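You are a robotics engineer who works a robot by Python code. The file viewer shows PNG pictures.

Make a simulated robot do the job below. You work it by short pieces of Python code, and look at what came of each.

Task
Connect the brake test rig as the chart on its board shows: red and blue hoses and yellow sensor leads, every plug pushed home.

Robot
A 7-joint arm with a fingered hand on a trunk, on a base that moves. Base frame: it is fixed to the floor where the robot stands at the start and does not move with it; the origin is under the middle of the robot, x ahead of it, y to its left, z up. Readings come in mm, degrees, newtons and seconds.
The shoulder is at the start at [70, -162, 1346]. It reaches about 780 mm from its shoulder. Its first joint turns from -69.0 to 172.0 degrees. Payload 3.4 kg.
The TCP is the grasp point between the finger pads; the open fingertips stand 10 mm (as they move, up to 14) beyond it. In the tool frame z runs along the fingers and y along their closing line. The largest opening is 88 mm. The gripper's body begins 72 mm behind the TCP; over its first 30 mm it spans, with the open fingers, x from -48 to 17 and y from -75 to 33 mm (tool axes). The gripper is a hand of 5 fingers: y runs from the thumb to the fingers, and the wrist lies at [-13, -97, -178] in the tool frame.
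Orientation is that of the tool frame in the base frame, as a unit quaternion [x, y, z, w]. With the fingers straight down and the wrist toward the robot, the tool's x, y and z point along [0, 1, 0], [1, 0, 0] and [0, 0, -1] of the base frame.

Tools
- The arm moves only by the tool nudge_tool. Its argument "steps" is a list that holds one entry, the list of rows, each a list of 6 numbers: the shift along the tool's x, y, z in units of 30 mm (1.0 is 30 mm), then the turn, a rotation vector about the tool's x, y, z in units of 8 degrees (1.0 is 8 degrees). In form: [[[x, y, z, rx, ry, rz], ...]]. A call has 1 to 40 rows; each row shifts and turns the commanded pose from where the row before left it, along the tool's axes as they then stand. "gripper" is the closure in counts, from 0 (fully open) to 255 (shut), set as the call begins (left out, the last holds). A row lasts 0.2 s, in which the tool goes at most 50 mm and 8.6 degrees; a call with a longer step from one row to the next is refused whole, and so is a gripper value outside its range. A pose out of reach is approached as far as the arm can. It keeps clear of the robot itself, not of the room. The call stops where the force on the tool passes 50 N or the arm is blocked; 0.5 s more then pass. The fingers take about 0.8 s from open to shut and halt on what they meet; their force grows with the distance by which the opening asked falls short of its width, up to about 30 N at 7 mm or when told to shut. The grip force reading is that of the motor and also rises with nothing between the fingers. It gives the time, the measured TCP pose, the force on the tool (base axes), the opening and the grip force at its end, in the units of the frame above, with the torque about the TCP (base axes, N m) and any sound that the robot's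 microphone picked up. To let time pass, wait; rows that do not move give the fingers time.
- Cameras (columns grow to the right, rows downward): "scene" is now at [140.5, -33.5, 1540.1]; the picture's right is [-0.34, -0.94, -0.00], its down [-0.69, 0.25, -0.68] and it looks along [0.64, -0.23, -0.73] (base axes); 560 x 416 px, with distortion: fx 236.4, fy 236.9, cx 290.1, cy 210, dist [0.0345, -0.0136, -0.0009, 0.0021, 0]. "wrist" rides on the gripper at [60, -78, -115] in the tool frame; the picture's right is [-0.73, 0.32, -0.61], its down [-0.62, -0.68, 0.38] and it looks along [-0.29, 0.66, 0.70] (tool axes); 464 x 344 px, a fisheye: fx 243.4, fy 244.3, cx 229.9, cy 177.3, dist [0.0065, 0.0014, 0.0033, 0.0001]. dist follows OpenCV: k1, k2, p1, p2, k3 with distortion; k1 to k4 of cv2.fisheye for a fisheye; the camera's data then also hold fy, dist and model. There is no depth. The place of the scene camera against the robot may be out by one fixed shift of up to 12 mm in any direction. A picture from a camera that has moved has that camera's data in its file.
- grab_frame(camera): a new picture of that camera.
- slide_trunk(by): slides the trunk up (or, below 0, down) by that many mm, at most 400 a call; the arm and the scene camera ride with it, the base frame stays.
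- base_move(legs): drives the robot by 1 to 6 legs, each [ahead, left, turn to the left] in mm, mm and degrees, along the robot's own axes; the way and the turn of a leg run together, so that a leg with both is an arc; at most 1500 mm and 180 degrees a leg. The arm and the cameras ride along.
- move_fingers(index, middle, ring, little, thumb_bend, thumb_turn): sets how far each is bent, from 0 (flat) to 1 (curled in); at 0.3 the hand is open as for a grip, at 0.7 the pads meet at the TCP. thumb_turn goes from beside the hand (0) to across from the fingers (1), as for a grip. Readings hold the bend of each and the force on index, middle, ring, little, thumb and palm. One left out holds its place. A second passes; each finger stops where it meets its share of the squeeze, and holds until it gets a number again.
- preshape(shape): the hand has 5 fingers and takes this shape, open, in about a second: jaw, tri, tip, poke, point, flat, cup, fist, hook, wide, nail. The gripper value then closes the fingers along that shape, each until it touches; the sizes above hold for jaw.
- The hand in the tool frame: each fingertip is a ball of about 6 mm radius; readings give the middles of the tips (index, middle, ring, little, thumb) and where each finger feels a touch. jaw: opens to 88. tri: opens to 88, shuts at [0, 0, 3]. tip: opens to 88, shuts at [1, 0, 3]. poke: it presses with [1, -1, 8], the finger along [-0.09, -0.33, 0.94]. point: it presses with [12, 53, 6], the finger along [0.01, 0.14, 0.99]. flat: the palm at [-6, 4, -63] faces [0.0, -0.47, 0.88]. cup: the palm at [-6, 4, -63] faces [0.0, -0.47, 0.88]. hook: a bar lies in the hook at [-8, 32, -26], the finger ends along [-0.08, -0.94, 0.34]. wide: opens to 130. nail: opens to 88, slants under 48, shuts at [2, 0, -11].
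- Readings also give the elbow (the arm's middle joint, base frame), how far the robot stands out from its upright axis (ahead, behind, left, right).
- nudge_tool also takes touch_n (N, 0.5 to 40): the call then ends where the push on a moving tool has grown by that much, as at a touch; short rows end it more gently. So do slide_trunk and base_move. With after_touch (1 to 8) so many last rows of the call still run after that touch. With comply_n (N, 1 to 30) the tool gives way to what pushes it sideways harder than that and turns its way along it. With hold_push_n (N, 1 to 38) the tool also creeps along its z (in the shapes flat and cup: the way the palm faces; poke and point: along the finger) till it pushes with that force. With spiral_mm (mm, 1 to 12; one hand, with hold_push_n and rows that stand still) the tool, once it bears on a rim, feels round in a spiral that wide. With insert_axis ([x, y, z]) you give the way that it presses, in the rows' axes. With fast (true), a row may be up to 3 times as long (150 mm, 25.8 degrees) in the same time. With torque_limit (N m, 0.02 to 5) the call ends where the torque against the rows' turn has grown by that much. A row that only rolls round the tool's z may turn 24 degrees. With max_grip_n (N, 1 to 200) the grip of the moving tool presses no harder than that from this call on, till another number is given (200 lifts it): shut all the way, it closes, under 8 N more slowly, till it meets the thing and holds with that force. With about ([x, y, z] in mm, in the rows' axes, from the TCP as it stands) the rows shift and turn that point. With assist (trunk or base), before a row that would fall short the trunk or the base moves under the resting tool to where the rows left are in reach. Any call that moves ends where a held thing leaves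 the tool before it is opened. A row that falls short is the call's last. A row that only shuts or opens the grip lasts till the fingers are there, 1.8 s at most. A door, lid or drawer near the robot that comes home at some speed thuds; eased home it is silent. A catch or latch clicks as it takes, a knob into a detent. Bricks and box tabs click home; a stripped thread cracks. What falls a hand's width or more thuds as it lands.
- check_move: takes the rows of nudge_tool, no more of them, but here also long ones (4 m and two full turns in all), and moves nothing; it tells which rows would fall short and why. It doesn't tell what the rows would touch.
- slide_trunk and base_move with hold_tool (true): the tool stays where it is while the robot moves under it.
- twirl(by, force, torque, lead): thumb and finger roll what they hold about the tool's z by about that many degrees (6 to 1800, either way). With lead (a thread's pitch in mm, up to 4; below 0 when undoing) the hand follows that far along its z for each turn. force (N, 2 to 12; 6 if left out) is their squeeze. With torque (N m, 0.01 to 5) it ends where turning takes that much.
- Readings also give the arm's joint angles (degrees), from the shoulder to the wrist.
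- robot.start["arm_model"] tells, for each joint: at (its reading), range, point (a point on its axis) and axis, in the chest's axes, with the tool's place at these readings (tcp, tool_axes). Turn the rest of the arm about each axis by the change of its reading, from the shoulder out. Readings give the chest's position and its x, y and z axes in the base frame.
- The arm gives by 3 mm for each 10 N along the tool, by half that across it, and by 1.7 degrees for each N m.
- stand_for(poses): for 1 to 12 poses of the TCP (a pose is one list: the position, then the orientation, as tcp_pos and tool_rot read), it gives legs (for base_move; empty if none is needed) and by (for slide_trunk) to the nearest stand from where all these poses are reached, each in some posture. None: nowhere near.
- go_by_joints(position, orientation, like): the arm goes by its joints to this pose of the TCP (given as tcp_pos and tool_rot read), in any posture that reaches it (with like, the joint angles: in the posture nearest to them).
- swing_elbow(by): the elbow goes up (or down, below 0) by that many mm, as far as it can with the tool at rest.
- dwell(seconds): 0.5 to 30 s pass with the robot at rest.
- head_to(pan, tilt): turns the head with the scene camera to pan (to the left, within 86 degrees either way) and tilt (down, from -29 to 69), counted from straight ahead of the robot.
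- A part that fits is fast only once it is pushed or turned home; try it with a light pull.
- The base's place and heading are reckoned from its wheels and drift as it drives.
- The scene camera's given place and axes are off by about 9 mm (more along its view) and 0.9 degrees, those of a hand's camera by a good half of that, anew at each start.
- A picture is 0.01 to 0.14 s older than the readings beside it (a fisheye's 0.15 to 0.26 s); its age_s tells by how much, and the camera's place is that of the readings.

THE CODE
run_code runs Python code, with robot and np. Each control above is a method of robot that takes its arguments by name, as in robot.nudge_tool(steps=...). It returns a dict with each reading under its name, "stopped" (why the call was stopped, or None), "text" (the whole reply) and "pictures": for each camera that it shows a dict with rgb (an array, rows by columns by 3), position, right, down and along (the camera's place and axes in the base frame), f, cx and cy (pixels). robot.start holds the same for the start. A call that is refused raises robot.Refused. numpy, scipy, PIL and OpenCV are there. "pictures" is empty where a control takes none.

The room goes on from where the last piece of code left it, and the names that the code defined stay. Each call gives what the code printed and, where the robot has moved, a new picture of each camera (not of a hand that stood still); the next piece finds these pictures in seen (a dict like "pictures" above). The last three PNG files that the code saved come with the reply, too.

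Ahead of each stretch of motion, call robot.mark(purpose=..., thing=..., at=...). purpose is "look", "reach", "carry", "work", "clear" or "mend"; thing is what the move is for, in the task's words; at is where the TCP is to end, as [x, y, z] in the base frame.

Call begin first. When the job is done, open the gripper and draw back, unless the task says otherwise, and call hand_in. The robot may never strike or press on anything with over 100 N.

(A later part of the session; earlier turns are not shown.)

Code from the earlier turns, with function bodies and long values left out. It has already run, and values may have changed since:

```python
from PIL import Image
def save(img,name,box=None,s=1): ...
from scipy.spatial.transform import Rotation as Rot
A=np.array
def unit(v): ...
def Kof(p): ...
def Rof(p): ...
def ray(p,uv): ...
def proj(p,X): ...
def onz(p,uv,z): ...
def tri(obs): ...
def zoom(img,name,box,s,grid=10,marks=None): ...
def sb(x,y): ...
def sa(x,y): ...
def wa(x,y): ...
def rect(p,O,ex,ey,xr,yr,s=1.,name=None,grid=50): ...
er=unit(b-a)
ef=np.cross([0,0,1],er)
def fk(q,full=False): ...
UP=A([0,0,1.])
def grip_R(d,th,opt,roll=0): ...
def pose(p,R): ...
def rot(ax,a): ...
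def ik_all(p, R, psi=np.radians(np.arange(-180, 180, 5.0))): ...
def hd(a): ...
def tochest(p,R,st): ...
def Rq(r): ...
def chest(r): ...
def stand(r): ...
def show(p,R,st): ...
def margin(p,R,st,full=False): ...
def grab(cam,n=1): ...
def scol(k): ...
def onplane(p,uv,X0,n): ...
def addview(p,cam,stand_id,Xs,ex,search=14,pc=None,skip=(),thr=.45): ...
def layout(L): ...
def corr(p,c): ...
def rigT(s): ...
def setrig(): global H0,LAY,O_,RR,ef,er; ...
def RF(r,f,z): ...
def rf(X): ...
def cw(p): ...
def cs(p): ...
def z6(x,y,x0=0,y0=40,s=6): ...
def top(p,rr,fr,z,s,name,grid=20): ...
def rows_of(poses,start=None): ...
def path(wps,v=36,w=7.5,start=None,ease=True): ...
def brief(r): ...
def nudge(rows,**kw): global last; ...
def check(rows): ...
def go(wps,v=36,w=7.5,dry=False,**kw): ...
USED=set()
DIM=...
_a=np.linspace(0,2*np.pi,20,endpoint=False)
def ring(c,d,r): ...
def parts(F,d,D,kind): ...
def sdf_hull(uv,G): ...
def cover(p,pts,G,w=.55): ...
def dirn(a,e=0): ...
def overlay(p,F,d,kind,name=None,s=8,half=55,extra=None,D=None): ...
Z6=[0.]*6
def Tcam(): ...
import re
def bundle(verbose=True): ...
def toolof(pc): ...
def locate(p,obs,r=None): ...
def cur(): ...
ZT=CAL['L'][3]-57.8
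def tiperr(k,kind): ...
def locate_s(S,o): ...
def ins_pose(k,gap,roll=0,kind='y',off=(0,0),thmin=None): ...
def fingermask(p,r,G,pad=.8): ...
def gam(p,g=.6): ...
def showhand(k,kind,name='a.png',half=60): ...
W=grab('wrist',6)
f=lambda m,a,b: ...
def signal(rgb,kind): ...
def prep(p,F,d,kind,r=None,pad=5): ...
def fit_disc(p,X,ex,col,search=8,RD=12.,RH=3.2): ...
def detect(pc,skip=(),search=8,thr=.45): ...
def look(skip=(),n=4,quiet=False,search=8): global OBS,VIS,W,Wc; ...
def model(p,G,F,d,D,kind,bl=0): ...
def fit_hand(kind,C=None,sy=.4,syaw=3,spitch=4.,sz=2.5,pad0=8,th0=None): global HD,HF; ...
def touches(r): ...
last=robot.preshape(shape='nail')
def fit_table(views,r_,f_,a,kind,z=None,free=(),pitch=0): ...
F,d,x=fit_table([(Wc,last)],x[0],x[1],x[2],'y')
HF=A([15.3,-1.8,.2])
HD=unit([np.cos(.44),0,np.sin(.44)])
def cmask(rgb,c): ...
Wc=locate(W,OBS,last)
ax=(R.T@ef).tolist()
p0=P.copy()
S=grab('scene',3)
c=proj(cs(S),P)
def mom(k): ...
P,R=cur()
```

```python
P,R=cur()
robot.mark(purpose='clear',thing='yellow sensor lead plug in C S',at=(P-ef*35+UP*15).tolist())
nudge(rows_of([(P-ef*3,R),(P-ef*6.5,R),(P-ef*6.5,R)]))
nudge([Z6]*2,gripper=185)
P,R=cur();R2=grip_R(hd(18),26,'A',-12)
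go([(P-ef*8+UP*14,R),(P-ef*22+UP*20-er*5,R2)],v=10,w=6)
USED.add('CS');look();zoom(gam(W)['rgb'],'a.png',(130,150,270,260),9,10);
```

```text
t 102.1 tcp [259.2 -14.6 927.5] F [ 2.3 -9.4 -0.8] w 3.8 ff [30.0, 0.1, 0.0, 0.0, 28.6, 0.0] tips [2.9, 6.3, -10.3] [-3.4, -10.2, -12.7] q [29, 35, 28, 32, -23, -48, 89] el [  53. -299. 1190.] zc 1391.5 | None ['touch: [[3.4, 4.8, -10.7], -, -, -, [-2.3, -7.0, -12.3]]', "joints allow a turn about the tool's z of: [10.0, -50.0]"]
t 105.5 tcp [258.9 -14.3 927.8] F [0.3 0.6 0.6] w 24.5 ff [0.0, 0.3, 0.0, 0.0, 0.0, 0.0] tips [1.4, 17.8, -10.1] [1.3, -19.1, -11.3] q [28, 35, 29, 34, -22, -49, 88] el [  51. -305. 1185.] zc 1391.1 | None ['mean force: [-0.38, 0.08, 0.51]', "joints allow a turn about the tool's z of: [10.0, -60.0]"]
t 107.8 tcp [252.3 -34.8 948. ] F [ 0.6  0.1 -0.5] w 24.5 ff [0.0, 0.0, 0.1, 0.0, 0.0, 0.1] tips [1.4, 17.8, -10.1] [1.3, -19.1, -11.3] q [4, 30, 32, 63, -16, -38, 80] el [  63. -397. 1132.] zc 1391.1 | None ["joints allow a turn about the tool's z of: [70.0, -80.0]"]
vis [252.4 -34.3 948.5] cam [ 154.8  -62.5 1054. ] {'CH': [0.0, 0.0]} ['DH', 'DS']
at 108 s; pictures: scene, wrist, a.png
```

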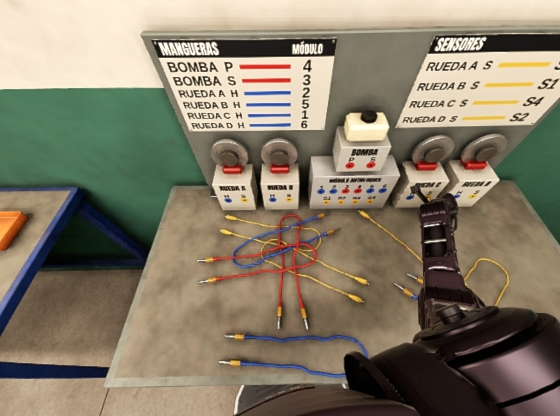

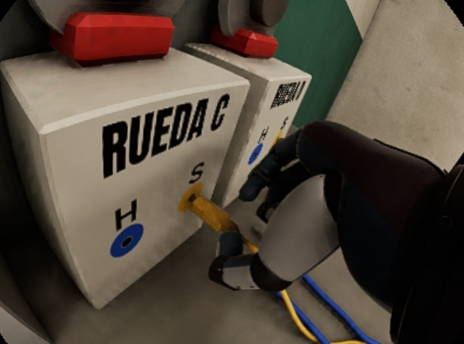

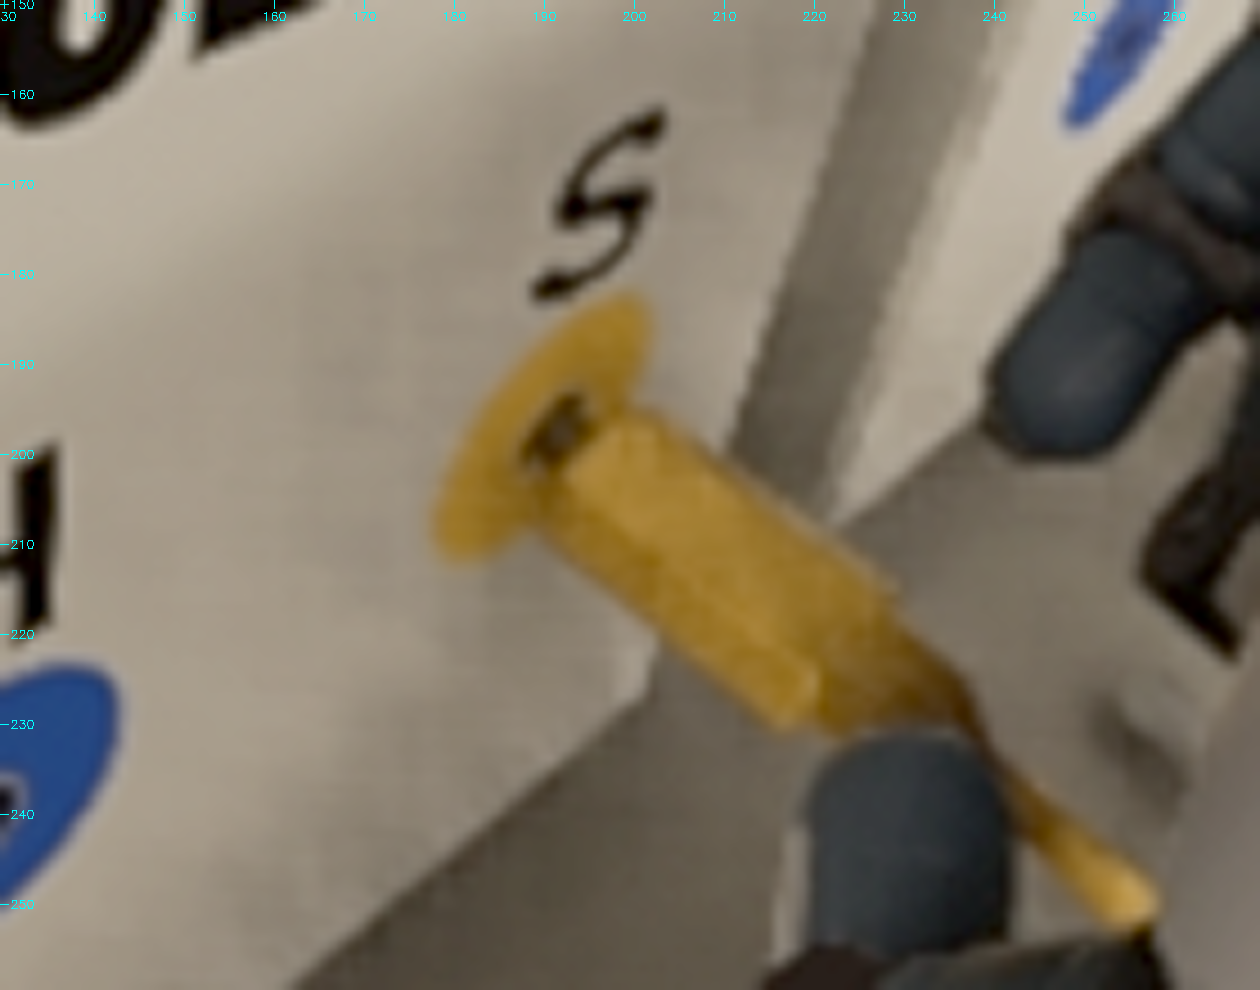

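```python
look(skip=('DH','DS'),n=6);Xs=RF(*LAY['CS'])
disc=proj(Wc,[Xs+er*12*np.cos(t)+UP*12*np.sin(t) for t in _a])
ims=[]
for gap in(0,3,4.5,6):
    ims.append(overlay(gam(Wc),Xs-ef*gap,ef,'y',None,s=9,half=36,extra=disc))
h=min(i.shape[0] for i in ims);w=min(i.shape[1] for i in ims);ims=[i[:h,:w] for i in ims]
Image.fromarray(np.vstack([np.hstack(ims[:2]),np.hstack(ims[2:])])).save('a.png')
```

```text
vis [252.4 -34.3 948.4] cam [ 154.8  -62.5 1054. ] {'CH': [0.0, 0.0]} []
at 108 s; pictures: a.png
```

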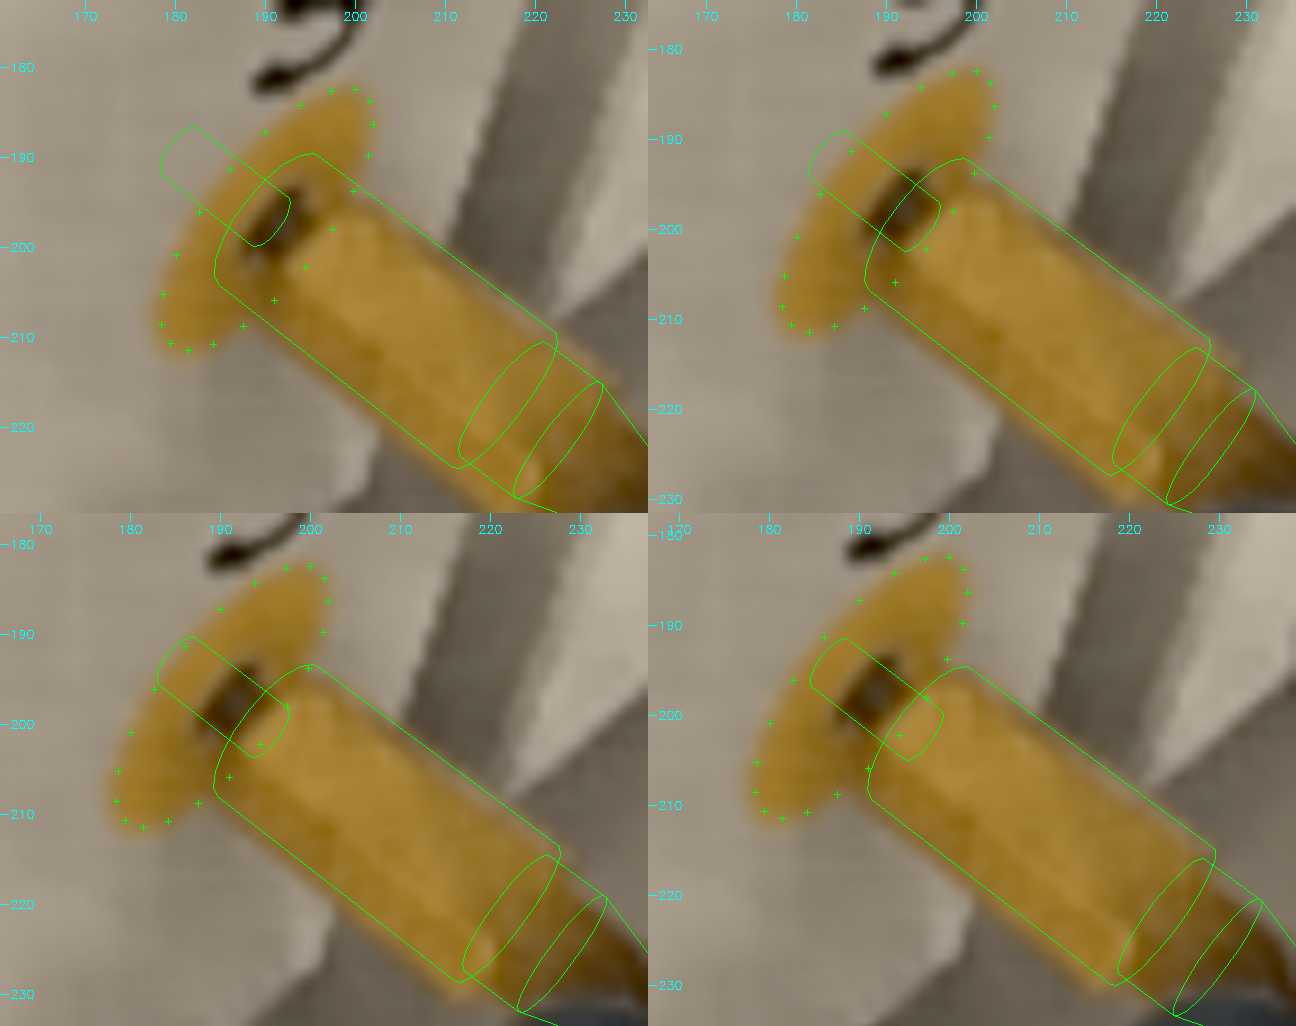

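```python
PCH=A([2.3,-.8,-10.7]);Rg=grip_R(ef,20,'A');G0=Xs-ef*(5.3+16)-UP*.6;gp=G0-Rg@PCH
robot.mark(purpose='mend',thing='yellow sensor lead plug in C S',at=gp.tolist())
go([(gp+UP*12-ef*4,Rg),(gp,Rg)],v=10,w=6)
look(skip=('DH','DS'));P,R=cur();print(R.T@(G0-P));overlay(gam(Wc),Xs-ef*5.3,ef,'y','a.png')
```

```text
t 109.7 tcp [259.9 -19.6 926.2] F [-1.1  0.3 -0.2] w 24.4 ff [0.0, 0.0, 0.0, 0.0, 0.0, 0.1] tips [1.4, 17.8, -10.1] [1.3, -19.1, -11.3] q [25, 33, 32, 38, -23, -49, 88] el [  48. -317. 1174.] zc 1391.1 | None ["joints allow a turn about the tool's z of: [10.0, -60.0]"]
vis [259.7 -19.3 927. ] cam [ 181.9   -2.  1050. ] {} []
[  1.7  -1.7 -10.7]
at 110 s; pictures: scene, wrist, a.png
```

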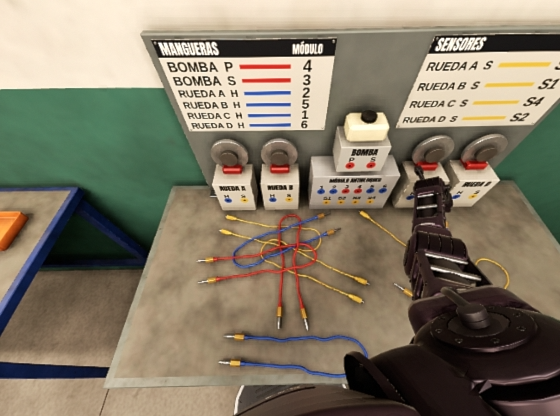

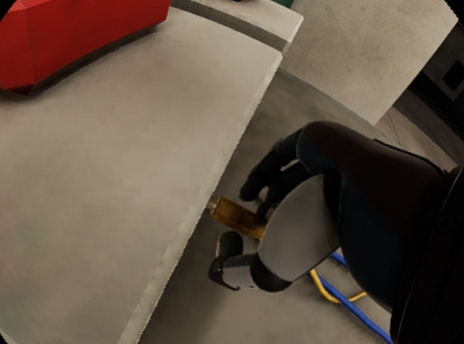

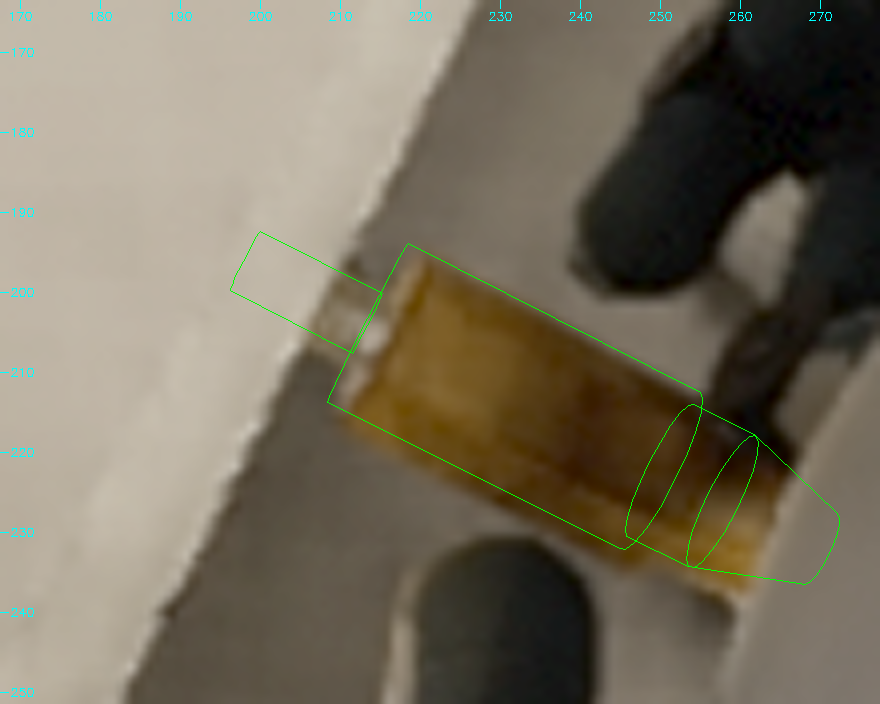

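```python
robot.mark(purpose='work',thing='yellow sensor lead plug into C S',at=(P+ef*6).tolist())
nudge(rows_of([(P-er*1,R)])+[Z6]*3,gripper=255,max_grip_n=35)
def shoulder():
    p=grab('wrist',3);return zoom(gam(p)['rgb'],None,(205,190,275,245),6,10)
def step(dv,n=2,**kw):
    R=Rq(last);return nudge([np.r_[R.T@dv/30,0,0,0].tolist()]+[Z6]*n,**kw)
ims=[shoulder()];Fv,M=mom('CS')
for i in range(5):
    dv=ef*3+er*np.clip(M[2]/60-.5,-1.8,1.5)-UP*np.clip(M[0]/60,-1,1);print('  step',dv@RR)
    step(dv);Fv,M=mom('CS');ims.append(shoulder())
    if -Fv[1]>20 or last['stopped']: break
while len(ims)<6: ims.append(ims[-1]*0)
Image.fromarray(np.vstack([np.hstack(ims[:3]),np.hstack(ims[3:6])])).save('a.png')
```

```text
t 112.5 tcp [258.1 -18.7 928.2] F [-0.2  1.6  0. ] w 4.5 ff [27.1, 0.0, 0.1, 0.0, 26.3, 0.0] tips [3.2, 6.7, -11.8] [2.5, -11.4, -11.9] q [24, 33, 32, 40, -23, -50, 88] el [  48. -316. 1173.] zc 1391.4 | None ['mean force: [-0.05, -0.25, -0.04]', 'touch: [[3.1, 4.1, -11.2], -, -, -, [1.1, -8.0, -11.2]]', "joints allow a turn about the tool's z of: [10.0, -60.0]"]
F [ 0.   0.8 -0. ] M about hole [-58.1   5.7 -19.6]
  step [-0.8  3.   1. ]
t 113.2 tcp [258.8 -17.8 927.4] F [ 1.6 -3.  -0.8] w 4.5 ff [27.9, 0.1, 0.1, 0.0, 26.0, 0.1] tips [3.2, 6.7, -11.8] [2.5, -11.4, -11.9] q [25, 33, 31, 38, -23, -50, 89] el [  50. -313. 1173.] zc 1389.9 | None ['mean force: [-3.1, -0.25, -0.53]', 'touch: [[3.6, 4.7, -10.9], -, -, -, [1.8, -7.2, -12.2]]', "joints allow a turn about the tool's z of: [10.0, -60.0]"]
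F [ 1.5 -2.9 -0.7] M about hole [ 1.1 14.1 -5.7]
  step [-0.6  3.  -0. ]
t 114.0 tcp [258.5 -17.5 927.8] F [ 2.2 -7.7 -1.1] w 4.5 ff [28.9, 0.0, 0.1, 0.0, 25.9, 0.1] tips [3.3, 7.1, -11.6] [0.5, -10.7, -12.4] q [26, 33, 31, 37, -24, -49, 89] el [  48. -314. 1176.] zc 1391.7 | None ['mean force: [-7.32, 0.65, -0.18]', 'touch: [[2.8, 3.4, -11.0], -, -, -, [1.0, -7.2, -12.4]]', "joints allow a turn about the tool's z of: [10.0, -60.0]"]
F [ 2.1 -7.4 -0.6] M about hole [34.9 -3.7  3.1]
  step [-0.4  3.  -0.6]
t 114.6 tcp [257.7 -17.  926.1] F [  2.6 -10.9  -0.2] w 4.4 ff [29.1, 0.0, 0.0, 0.0, 26.4, 0.0] tips [3.3, 7.1, -11.6] [0.5, -10.7, -12.4] q [27, 34, 31, 35, -24, -48, 90] el [  50. -310. 1181.] zc 1392.0 | None ['mean force: [-11.0, 1.05, -0.06]', 'touch: [[2.8, 3.7, -11.1], -, -, -, [1.3, -7.7, -12.7]]', "joints allow a turn about the tool's z of: [10.0, -60.0]"]
F [  2.8 -10.8  -0.1] M about hole [-8.7 -8.7  0.7]
  step [-0.5  3.   0.1]
t 115.3 tcp [259.3 -14.9 926.1] F [  1.5 -14.6   0.7] w 4.6 ff [28.5, 0.0, 0.0, 0.1, 27.5, 0.0] tips [3.3, 7.1, -11.6] [-0.3, -11.5, -12.6] q [28, 34, 30, 32, -25, -47, 90] el [  49. -305. 1185.] zc 1391.5 | None ['mean force: [-13.58, 3.1, 0.21]', 'touch: [[2.6, 4.4, -10.8], -, -, -, [0.2, -8.7, -12.2]]', "joints allow a turn about the tool's z of: [10.0, -60.0]"]
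F [  1.8 -14.2   0.5] M about hole [ 15.5  32.7 -33.2]
  step [-1.1  3.  -0.3]
t 116.0 tcp [258.6 -12.  927.1] F [  3.6 -14.1   1.4] w 4.6 ff [29.4, 0.0, 0.1, 0.0, 26.1, 0.0] tips [3.3, 7.1, -11.6] [-0.3, -11.5, -12.6] q [30, 34, 29, 30, -26, -46, 91] el [  49. -300. 1189.] zc 1391.5 | None ['mean force: [-14.42, 1.6, 0.6]', 'touch: [[2.9, 3.9, -11.2], -, -, -, [-0.5, -6.3, -12.4]]', "joints allow a turn about the tool's z of: [0.0, -50.0]", 'heard: snap']
F [  3.7 -14.    1. ] M about hole [24.1 -9.2 -5.1]
at 116 s; pictures: scene, wrist, a.png
```

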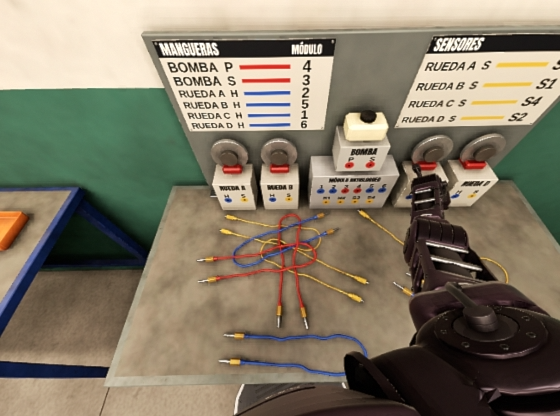

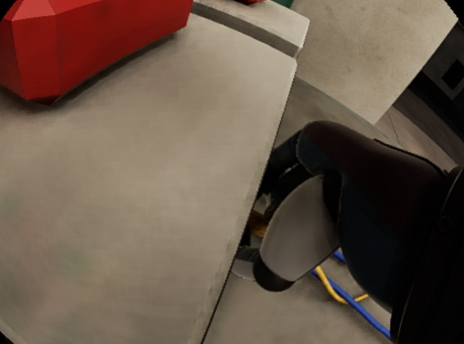

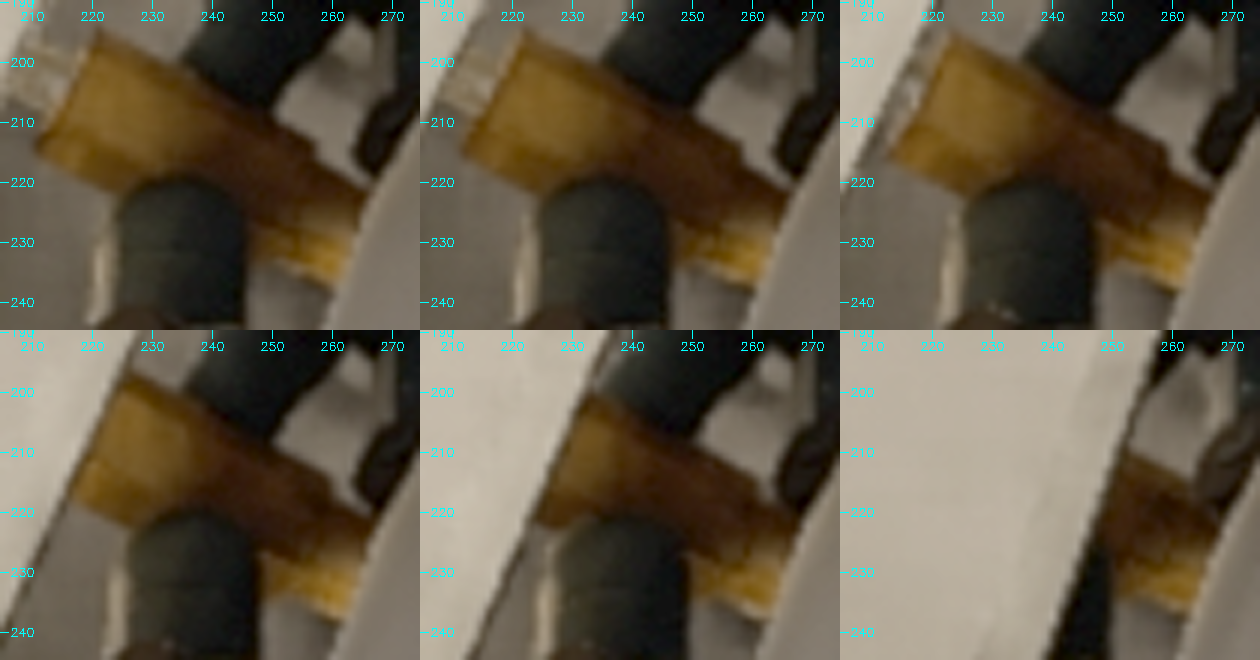

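```python
step(ef*3-er*.6);Fv,M=mom('CS');pin_=cur()[0]
robot.mark(purpose='work',thing='light pull on the plug in C S',at=pin_.tolist())
R=Rq(last);bk=lambda dv:np.r_[R.T@dv/30,0,0,0].tolist()
nudge([bk(-ef*6+er*1.7),bk(-ef*6+er*1.7),bk(-ef*3+er*.7),bk(-ef*1.5),Z6,Z6]);mom('CS');im=shoulder();Image.fromarray(im).save('a.png')
```

```text
t 116.9 tcp [257.5  -8.9 927.8] F [  4.6 -18.    2. ] w 4.6 ff [30.3, 0.0, 0.0, 0.0, 27.1, 0.0] tips [3.3, 7.1, -11.6] [-1.4, -10.3, -13.2] q [31, 35, 29, 27, -27, -45, 92] el [  47. -293. 1196.] zc 1391.3 | None ['mean force: [-17.89, 3.23, 1.5]', 'touch: [[2.8, 5.1, -10.6], -, -, -, [-1.1, -6.6, -13.3]]', "joints allow a turn about the tool's z of: [0.0, -50.0]"]
F [  4.1 -17.9   1.8] M about hole [  5.2   7.5 -35.8]
t 118.1 tcp [257.6 -14.8 928.1] F [2.3 6.9 0.8] w 4.0 ff [27.9, 0.1, 0.0, 0.1, 26.0, 0.0] tips [3.0, 7.7, -10.5] [1.4, -10.9, -12.0] q [25, 33, 31, 38, -24, -49, 89] el [  47. -314. 1175.] zc 1390.6 | None ['mean force: [5.93, -4.83, 0.57]', 'touch: [[2.5, 4.1, -10.8], -, -, -, [2.0, -8.6, -12.0]]', "joints allow a turn about the tool's z of: [10.0, -60.0]"]
F [2.3 7.1 0.7] M about hole [-3.4  5.1  1.8]
at 118 s; pictures: scene, wrist, a.png
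```

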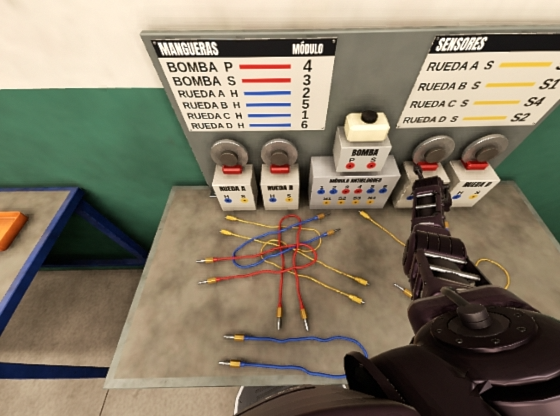

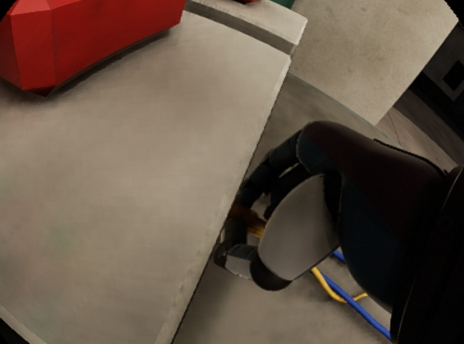

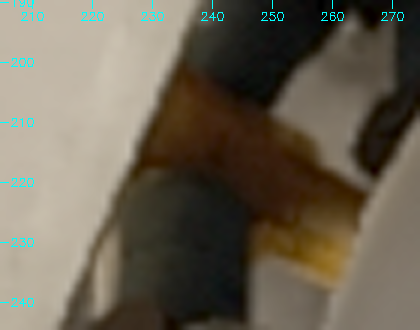

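```python
robot.mark(purpose='clear',thing='yellow sensor lead plug in C S',at=(cur()[0]-ef*30+UP*25).tolist())
nudge([bk(ef*3.5-er*.7),Z6],gripper=185)
P,R=cur();R2=grip_R(hd(20),26,'A',-8)
go([(P-ef*6+UP*14,R),(P-ef*24+UP*24-er*12,R2)],v=10,w=6)
look(n=4,skip=('DS',))
def gapview(k,kind,gaps=(0,1.5),name='a.png'):
    Xs=RF(*LAY[k]);disc=proj(Wc,[Xs+er*12*np.cos(t)+UP*12*np.sin(t) for t in _a]);c=proj(Wc,Xs-ef*8)
    ims=[overlay(gam(Wc),Xs-ef*g,ef,kind,None,s=7,half=34,extra=disc) for g in gaps]
    c=proj(Wc,Xs-ef*(6+gaps[0]));ims.append(zoom(gam(Wc)['rgb'],None,[c[0]-34,c[1]-34*.8,c[0]+34,c[1]+34*.8],7))
    h=min(i.shape[0] for i in ims);Image.fromarray(np.hstack([i[:h] for i in ims])).save(name)
gapview('CS','y')
S=grab('scene',3);top(cs(S),(-150,200),(-200,10),ZT+6,4,'b.png');
```

```text
t 119.0 tcp [256.7 -14.7 926.8] F [-0.5 -0.5  0. ] w 29.2 ff [0.1, 0.1, 0.0, 0.0, 0.1, 0.1] tips [2.3, 19.6, -11.2] [0.7, -21.0, -11.8] q [26, 33, 31, 37, -24, -49, 89] el [  49. -312. 1178.] zc 1391.8 | None ["joints allow a turn about the tool's z of: [10.0, -60.0]"]
t 121.5 tcp [245.4 -36.7 950.8] F [-0.3 -0.4  0.3] w 24.0 ff [0.0, 0.0, 0.0, 0.0, 0.0, 0.0] tips [2.2, 18.4, -9.9] [0.3, -17.9, -11.6] q [4, 29, 34, 66, -7, -42, 72] el [  68. -405. 1130.] zc 1391.8 | None ["joints allow a turn about the tool's z of: [80.0, -80.0]"]
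vis [245.4 -38.3 950.8] cam [ 155.4  -65.8 1063.2] {'CH': [0.0, -0.0], 'DH': [-0.0, -0.0]} []
at 121 s; pictures: scene, wrist, a.png, b.png
```

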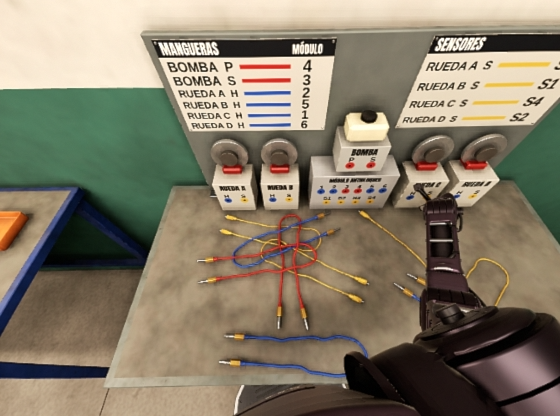

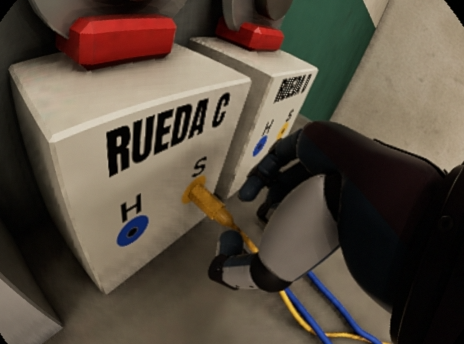

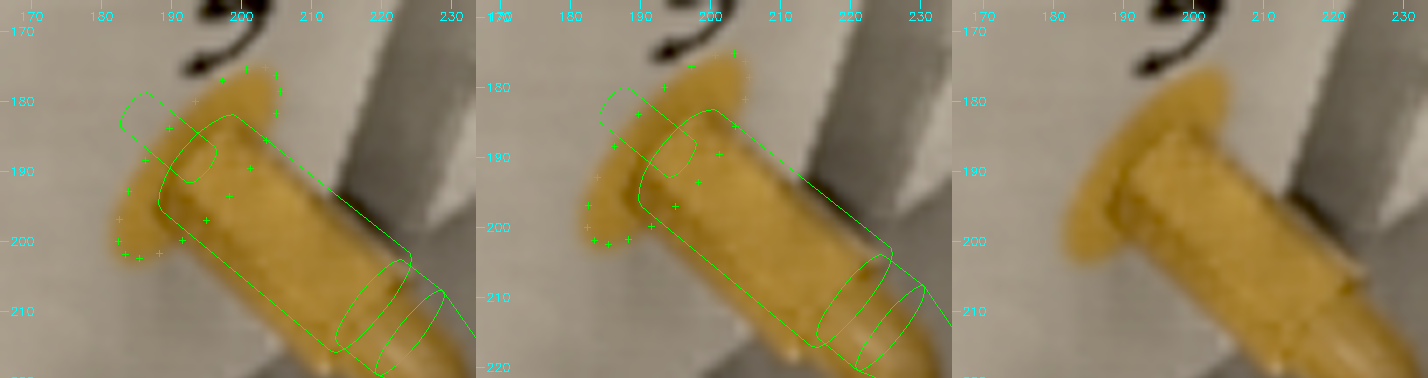

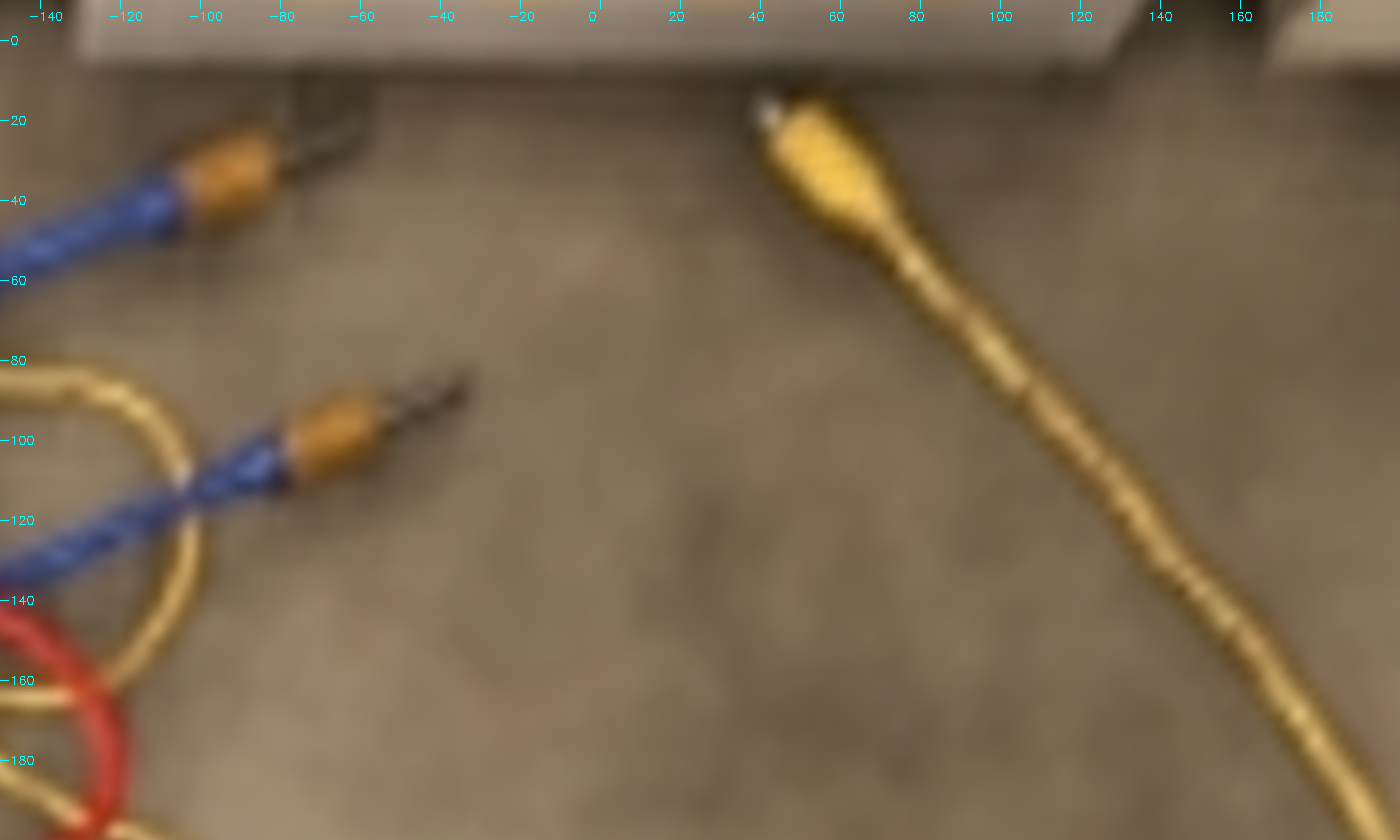

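```python
TH=27;GB=16.;PC=A([1.6,-.3,-11.])
def grasp_pose(F,d,th=None,gb=None,roll=0):
    Rg=grip_R(d*[1,1,0],th or TH,'A',roll);return F-d*(gb or GB)-Rg@PC,Rg
def hover_pose(F,d,h=38,**kw):
    gp,Rg=grasp_pose(F,d,**kw);return gp+UP*h-d*14-Rg[:,1]*0,Rg
def measure(r_,f_,a,kind,name='a.png',skip=(),**kw):
    global F,d,x
    look(skip=skip);F,d,x=fit_table([(Wc,last)],r_,f_,a,kind,**kw);P,R=cur();print('grip point in tool',R.T@(F-d*GB-P),R.T@d*100)
    if name: overlay(gam(Wc,.8),F,d,kind,name,half=50,s=7)
F,d=RF(47,-22,ZT+6),hd(42);hp,Rg=hover_pose(F,d)
robot.mark(purpose='reach',thing='yellow sensor lead (C S - S4), free plug',at=grasp_pose(F,d)[0].tolist())
go([(RF(150,-65,948),grip_R(hd(32),27,'A')),(hp,Rg)],v=30,gripper=188)
measure(47,-22,42,'y')
```

```text
t 123.5 tcp [ 63.8 -41.4 913.8] F [-0. -1.  0.] w 23.9 ff [0.1, 0.0, 0.1, 0.1, 0.0, 0.0] tips [2.2, 18.4, -9.9] [0.3, -17.9, -11.6] q [-1, 22, 20, 79, 6, -44, 62] el [  33. -435. 1108.] zc 1392.3 | None ["joints allow a turn about the tool's z of: [110.0, -100.0]"]
vis [ 64.9 -41.4 914.9] cam [   6.7  -91.1 1039.9] {'DH': [0.0, -0.1], 'DS': [-0.1, -0.0], '6': [0.0, 0.2], 'S2': [-0.1, 0.0], 'S3': [-0.0, -0.0], 'S4': [0.1, -0.1]} []
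plug [47.56, -21.0, 44.14, 886.37, 0.0, 2.06] rms 0.184
grip point in tool [-3.4  1.5 30.3] [89.  -3.7 45.4]
at 124 s; pictures: scene, wrist, a.png
```

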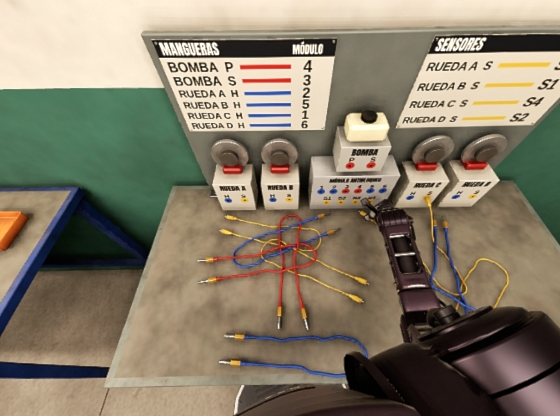

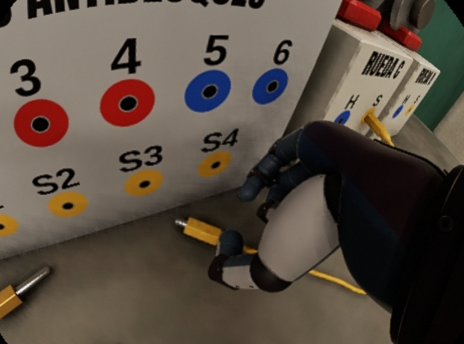

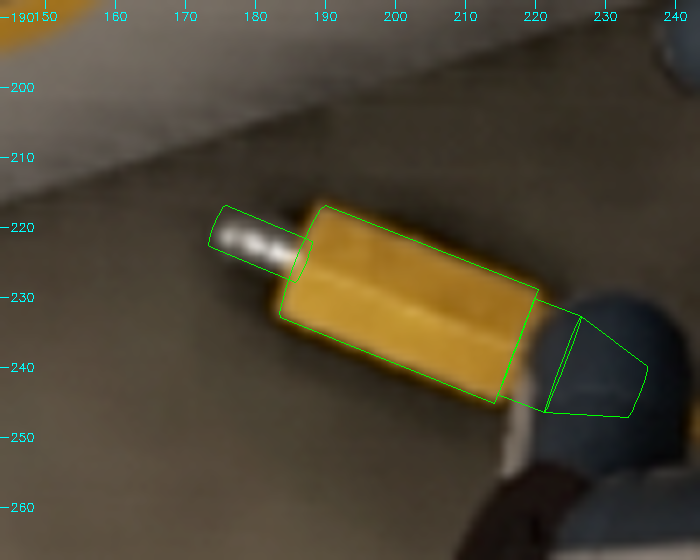

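```python
def descend(kind='y',**kw):
    gp,Rg=grasp_pose(F,d,**kw);P,R=cur()
    ps=path([(gp+UP*14,Rg)],v=6,w=3,ease=False);ps+=[(gp+UP*h,Rg) for h in(9,5,2,0,-2,-4)]
    rows=rows_of(ps);t=check(rows)
    if not t.startswith('every'): print(t);raise RuntimeError
    nudge(rows,touch_n=3.5)
def shut(g=12):
    R=Rq(last);nudge([Z6]*4,gripper=255,max_grip_n=g,hold_push_n=3,insert_axis=(R.T@-UP).tolist())
def tilted(P,R,deg,up=0):
    c=P+R@A([2.5,0,-11]);R2=R@Rot.from_rotvec([0,np.radians(deg),0]).as_matrix();return c-R2@A([2.5,0,-11])+UP*up,R2
def sethand(th,back=15.,c=(2.8,-2.2,-10.)):
    global HF,HD
    HD=A([np.cos(np.radians(th)),0,np.sin(np.radians(th))]);HF=A(c)+HD*back
print(np.degrees(np.arcsin((tilted(*grasp_pose(F,d),9)[1].T@d)[2])))
descend();look(quiet=True);overlay(gam(Wc,.8),F,d,'y','b.png',half=50,s=7)
shut()
look(quiet=True);P,R=cur();sethand(29);pt,Rt=ins_pose('S4',13)
robot.mark(purpose='carry',thing='yellow sensor lead plug to S4',at=pt.tolist())
pre=[tilted(P,R,4.5,1.2),tilted(P,R,9,2.4),tilted(P,R,9,3.5),tilted(P,R,9,7)]
nudge(rows_of(pre+path([(pre[-1][0]+UP*18-ef*8,pre[-1][1]),(pt-ef*6,Rt),(pt,Rt)],v=12,w=6.5,start=pre[-1])))
look();fit_hand('y',spitch=7);tiperr('S4','y');showhand('S4','y')
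```

```text
35.99993962858593
t 126.4 tcp [ 57.  -29.4 876.2] F [1.3 1.5 1.4] w 23.5 ff [0.7, 0.7, 0.0, 0.0, 0.0, 0.1] tips [1.9, 17.3, -9.5] [0.3, -17.9, -11.6] q [4, 22, 17, 66, 6, -34, 60] el [  23. -415. 1114.] zc 1392.3 | stopped in row 11: the force on the tool changed by as much as was asked; the commanded pose now lies on the row's line, as far along as the tool got ['touch: [[-2.2, 14.2, -4.8], [-10.3, 1.7, -20.2], -, -, -]', "joints allow a turn about the tool's z of: [90.0, -70.0]", "stopped in row 11: the force on the tool changed by as much as was asked; the commanded pose now lies on the row's line, as far along as the tool got"]
t 129.5 tcp [ 56.1 -31.4 874.7] F [-0.  -1.1  1.2] w 8.5 ff [8.3, 0.0, 0.0, 0.0, 9.3, 0.0] tips [3.4, 8.1, -10.7] [2.0, -12.1, -12.6] q [4, 22, 17, 66, 6, -34, 60] el [  23. -415. 1114.] zc 1392.3 | None ['mean force: [-0.55, 0.51, 1.98]', 'touch: [[2.8, 4.6, -11.5], -, -, -, [2.2, -8.6, -10.6]]', "joints allow a turn about the tool's z of: [90.0, -70.0]"]
t 133.0 tcp [ 76.5 -36.1 907.4] F [ 0.3 -0.2  0. ] w 8.3 ff [4.1, 0.0, 0.0, 0.0, 3.9, 0.0] tips [2.9, 9.2, -10.0] [2.0, -12.1, -12.6] q [12, 12, 20, 70, -35, -63, 111] el [ -35. -391. 1102.] zc 1391.9 | None ['touch: [[2.5, 5.3, -11.7], -, -, -, [2.5, -7.7, -10.7]]', "joints allow a turn about the tool's z of: [130.0, -360.0]"]
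vis [ 76.3 -34.7 906.5] cam [  -1.4  -37.1 1030.8] {'CH': [0.0, -0.1], '6': [0.0, 0.0], 'S3': [-0.0, 0.0]} []
in hand F [16.2 -1.4 -4.6] pitch 22.1 yaw -1.0 pinch [ 3.2 -1.2 -9.9] back 14.0 tip [25.  -1.6 -1. ] bl 0.7 rms 0.24
tip-socket [-0.36, -13.35, 1.9] yaw 1.0 pitch 7.0
at 133 s; pictures: scene, wrist, b.png, a.png
```

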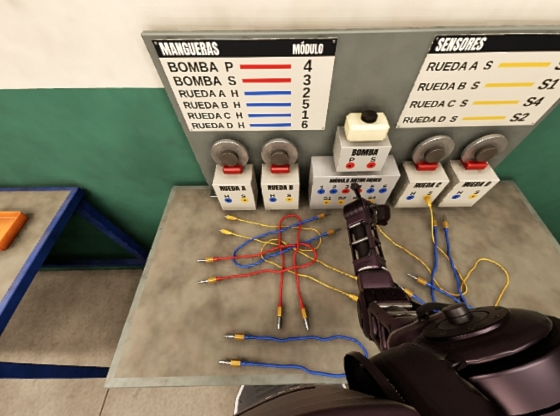

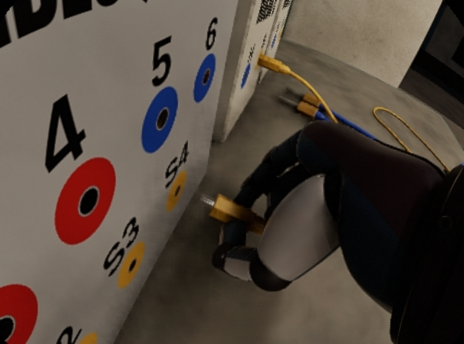

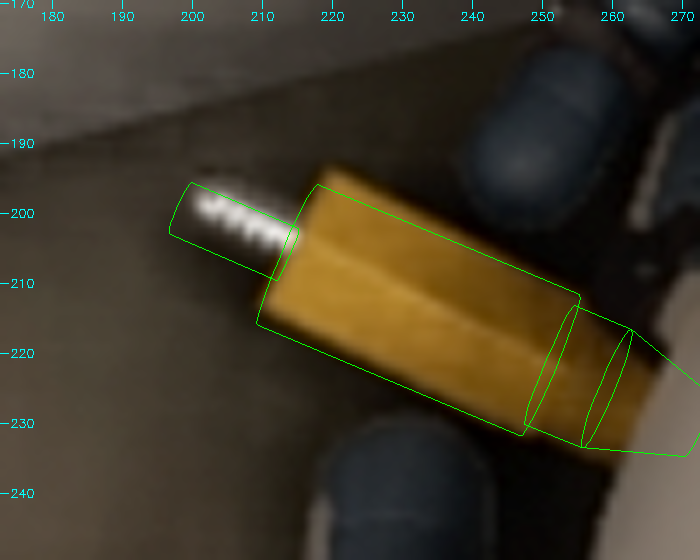

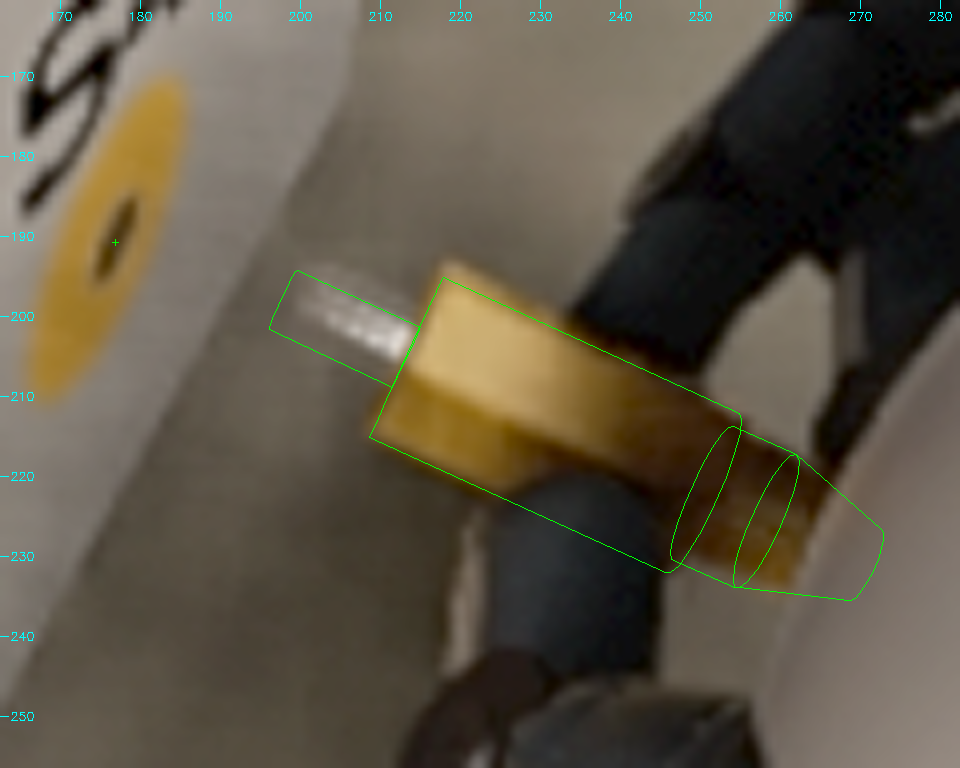

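```python
_prep0=prep
def prep(p,F,d,kind,r=None,pad=5):
    G,s=_prep0(p,F,d,kind,r,pad);c=p['rgb'][G[:,1].astype(int),G[:,0].astype(int)].astype(float)
    b=np.clip((c[:,0]-1.2*c[:,2]-22)/30,0,1)
    if kind!='y': b*=np.clip((c[:,1]-c[:,2]-8)/15,0,1)
    return G,np.maximum(s,b*(c[:,0]>120))
fit_hand('y',spitch=7);tiperr('S4','y');showhand('S4','y','b.png')
def enter(k,kind,roll=0,thmin=None,off=(0,0),tn=3.,depth=7):
    pt,Rt=ins_pose(k,2.5,roll,kind,off,thmin);robot.mark(purpose='work',thing='plug into '+k,at=(pt+ef*(2.5+DIM[kind]['Lp'])).tolist())
    ps=path([(pt,Rt)],v=5,w=2.5);ps+=[(pt+ef*1.3*i,Rt) for i in range(1,int((depth+2.5)/1.3)+1)]
    rows=rows_of(ps);t=check(rows)
    if not t.startswith('every'): print(t);raise RuntimeError
    nudge(rows,touch_n=tn)
enter('S4','y',thmin=28,off=(0,.5))
look();fit_hand('y',spitch=7);tiperr('S4','y');showhand('S4','y');mom('S4')
```

```text
in hand F [16.2 -1.7 -5.4] pitch 18.5 yaw -2.4 pinch [ 2.9 -1.1 -9.8] back 14.0 tip [25.2 -2.1 -2.4] bl 0.9 rms 0.19
tip-socket [-0.83, -13.82, 3.15] yaw 2.4 pitch 10.6
t 135.5 tcp [ 75.7 -20.3 902.7] F [-0.2 -2.8 -1.2] w 6.3 ff [9.1, 0.1, 0.1, 0.1, 8.7, 0.0] tips [5.0, 8.6, -9.9] [1.8, -10.9, -12.2] q [17, 13, 20, 63, -36, -63, 112] el [ -41. -368. 1112.] zc 1391.9 | stopped in row 10: the force on the tool changed by as much as was asked; the commanded pose now lies on the row's line, as far along as the tool got ['touch: [[4.7, 4.5, -11.3], -, -, -, [2.7, -7.2, -10.5]]', "joints allow a turn about the tool's z of: [80.0, -180.0]", "stopped in row 10: the force on the tool changed by as much as was asked; the commanded pose now lies on the row's line, as far along as the tool got"]
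vis [ 76. -19. 904.] cam [  -0.8  -15.7 1028.8] {'5': [0.0, -0.0], '6': [-0.0, 0.1]} []
in hand F [15.5 -1.4 -4.7] pitch 23.3 yaw -1.7 pinch [ 3.3 -1.  -9.9] back 13.3 tip [24.2 -1.7 -0.9] bl 0.7 rms 0.22
tip-socket [0.16, 2.04, -1.5] yaw -0.6 pitch 4.6
F [-0.2 -2.8 -1.2] M about hole [ 3.6 11.2 -6.5]
at 135 s; pictures: scene, wrist, b.png, a.png
```

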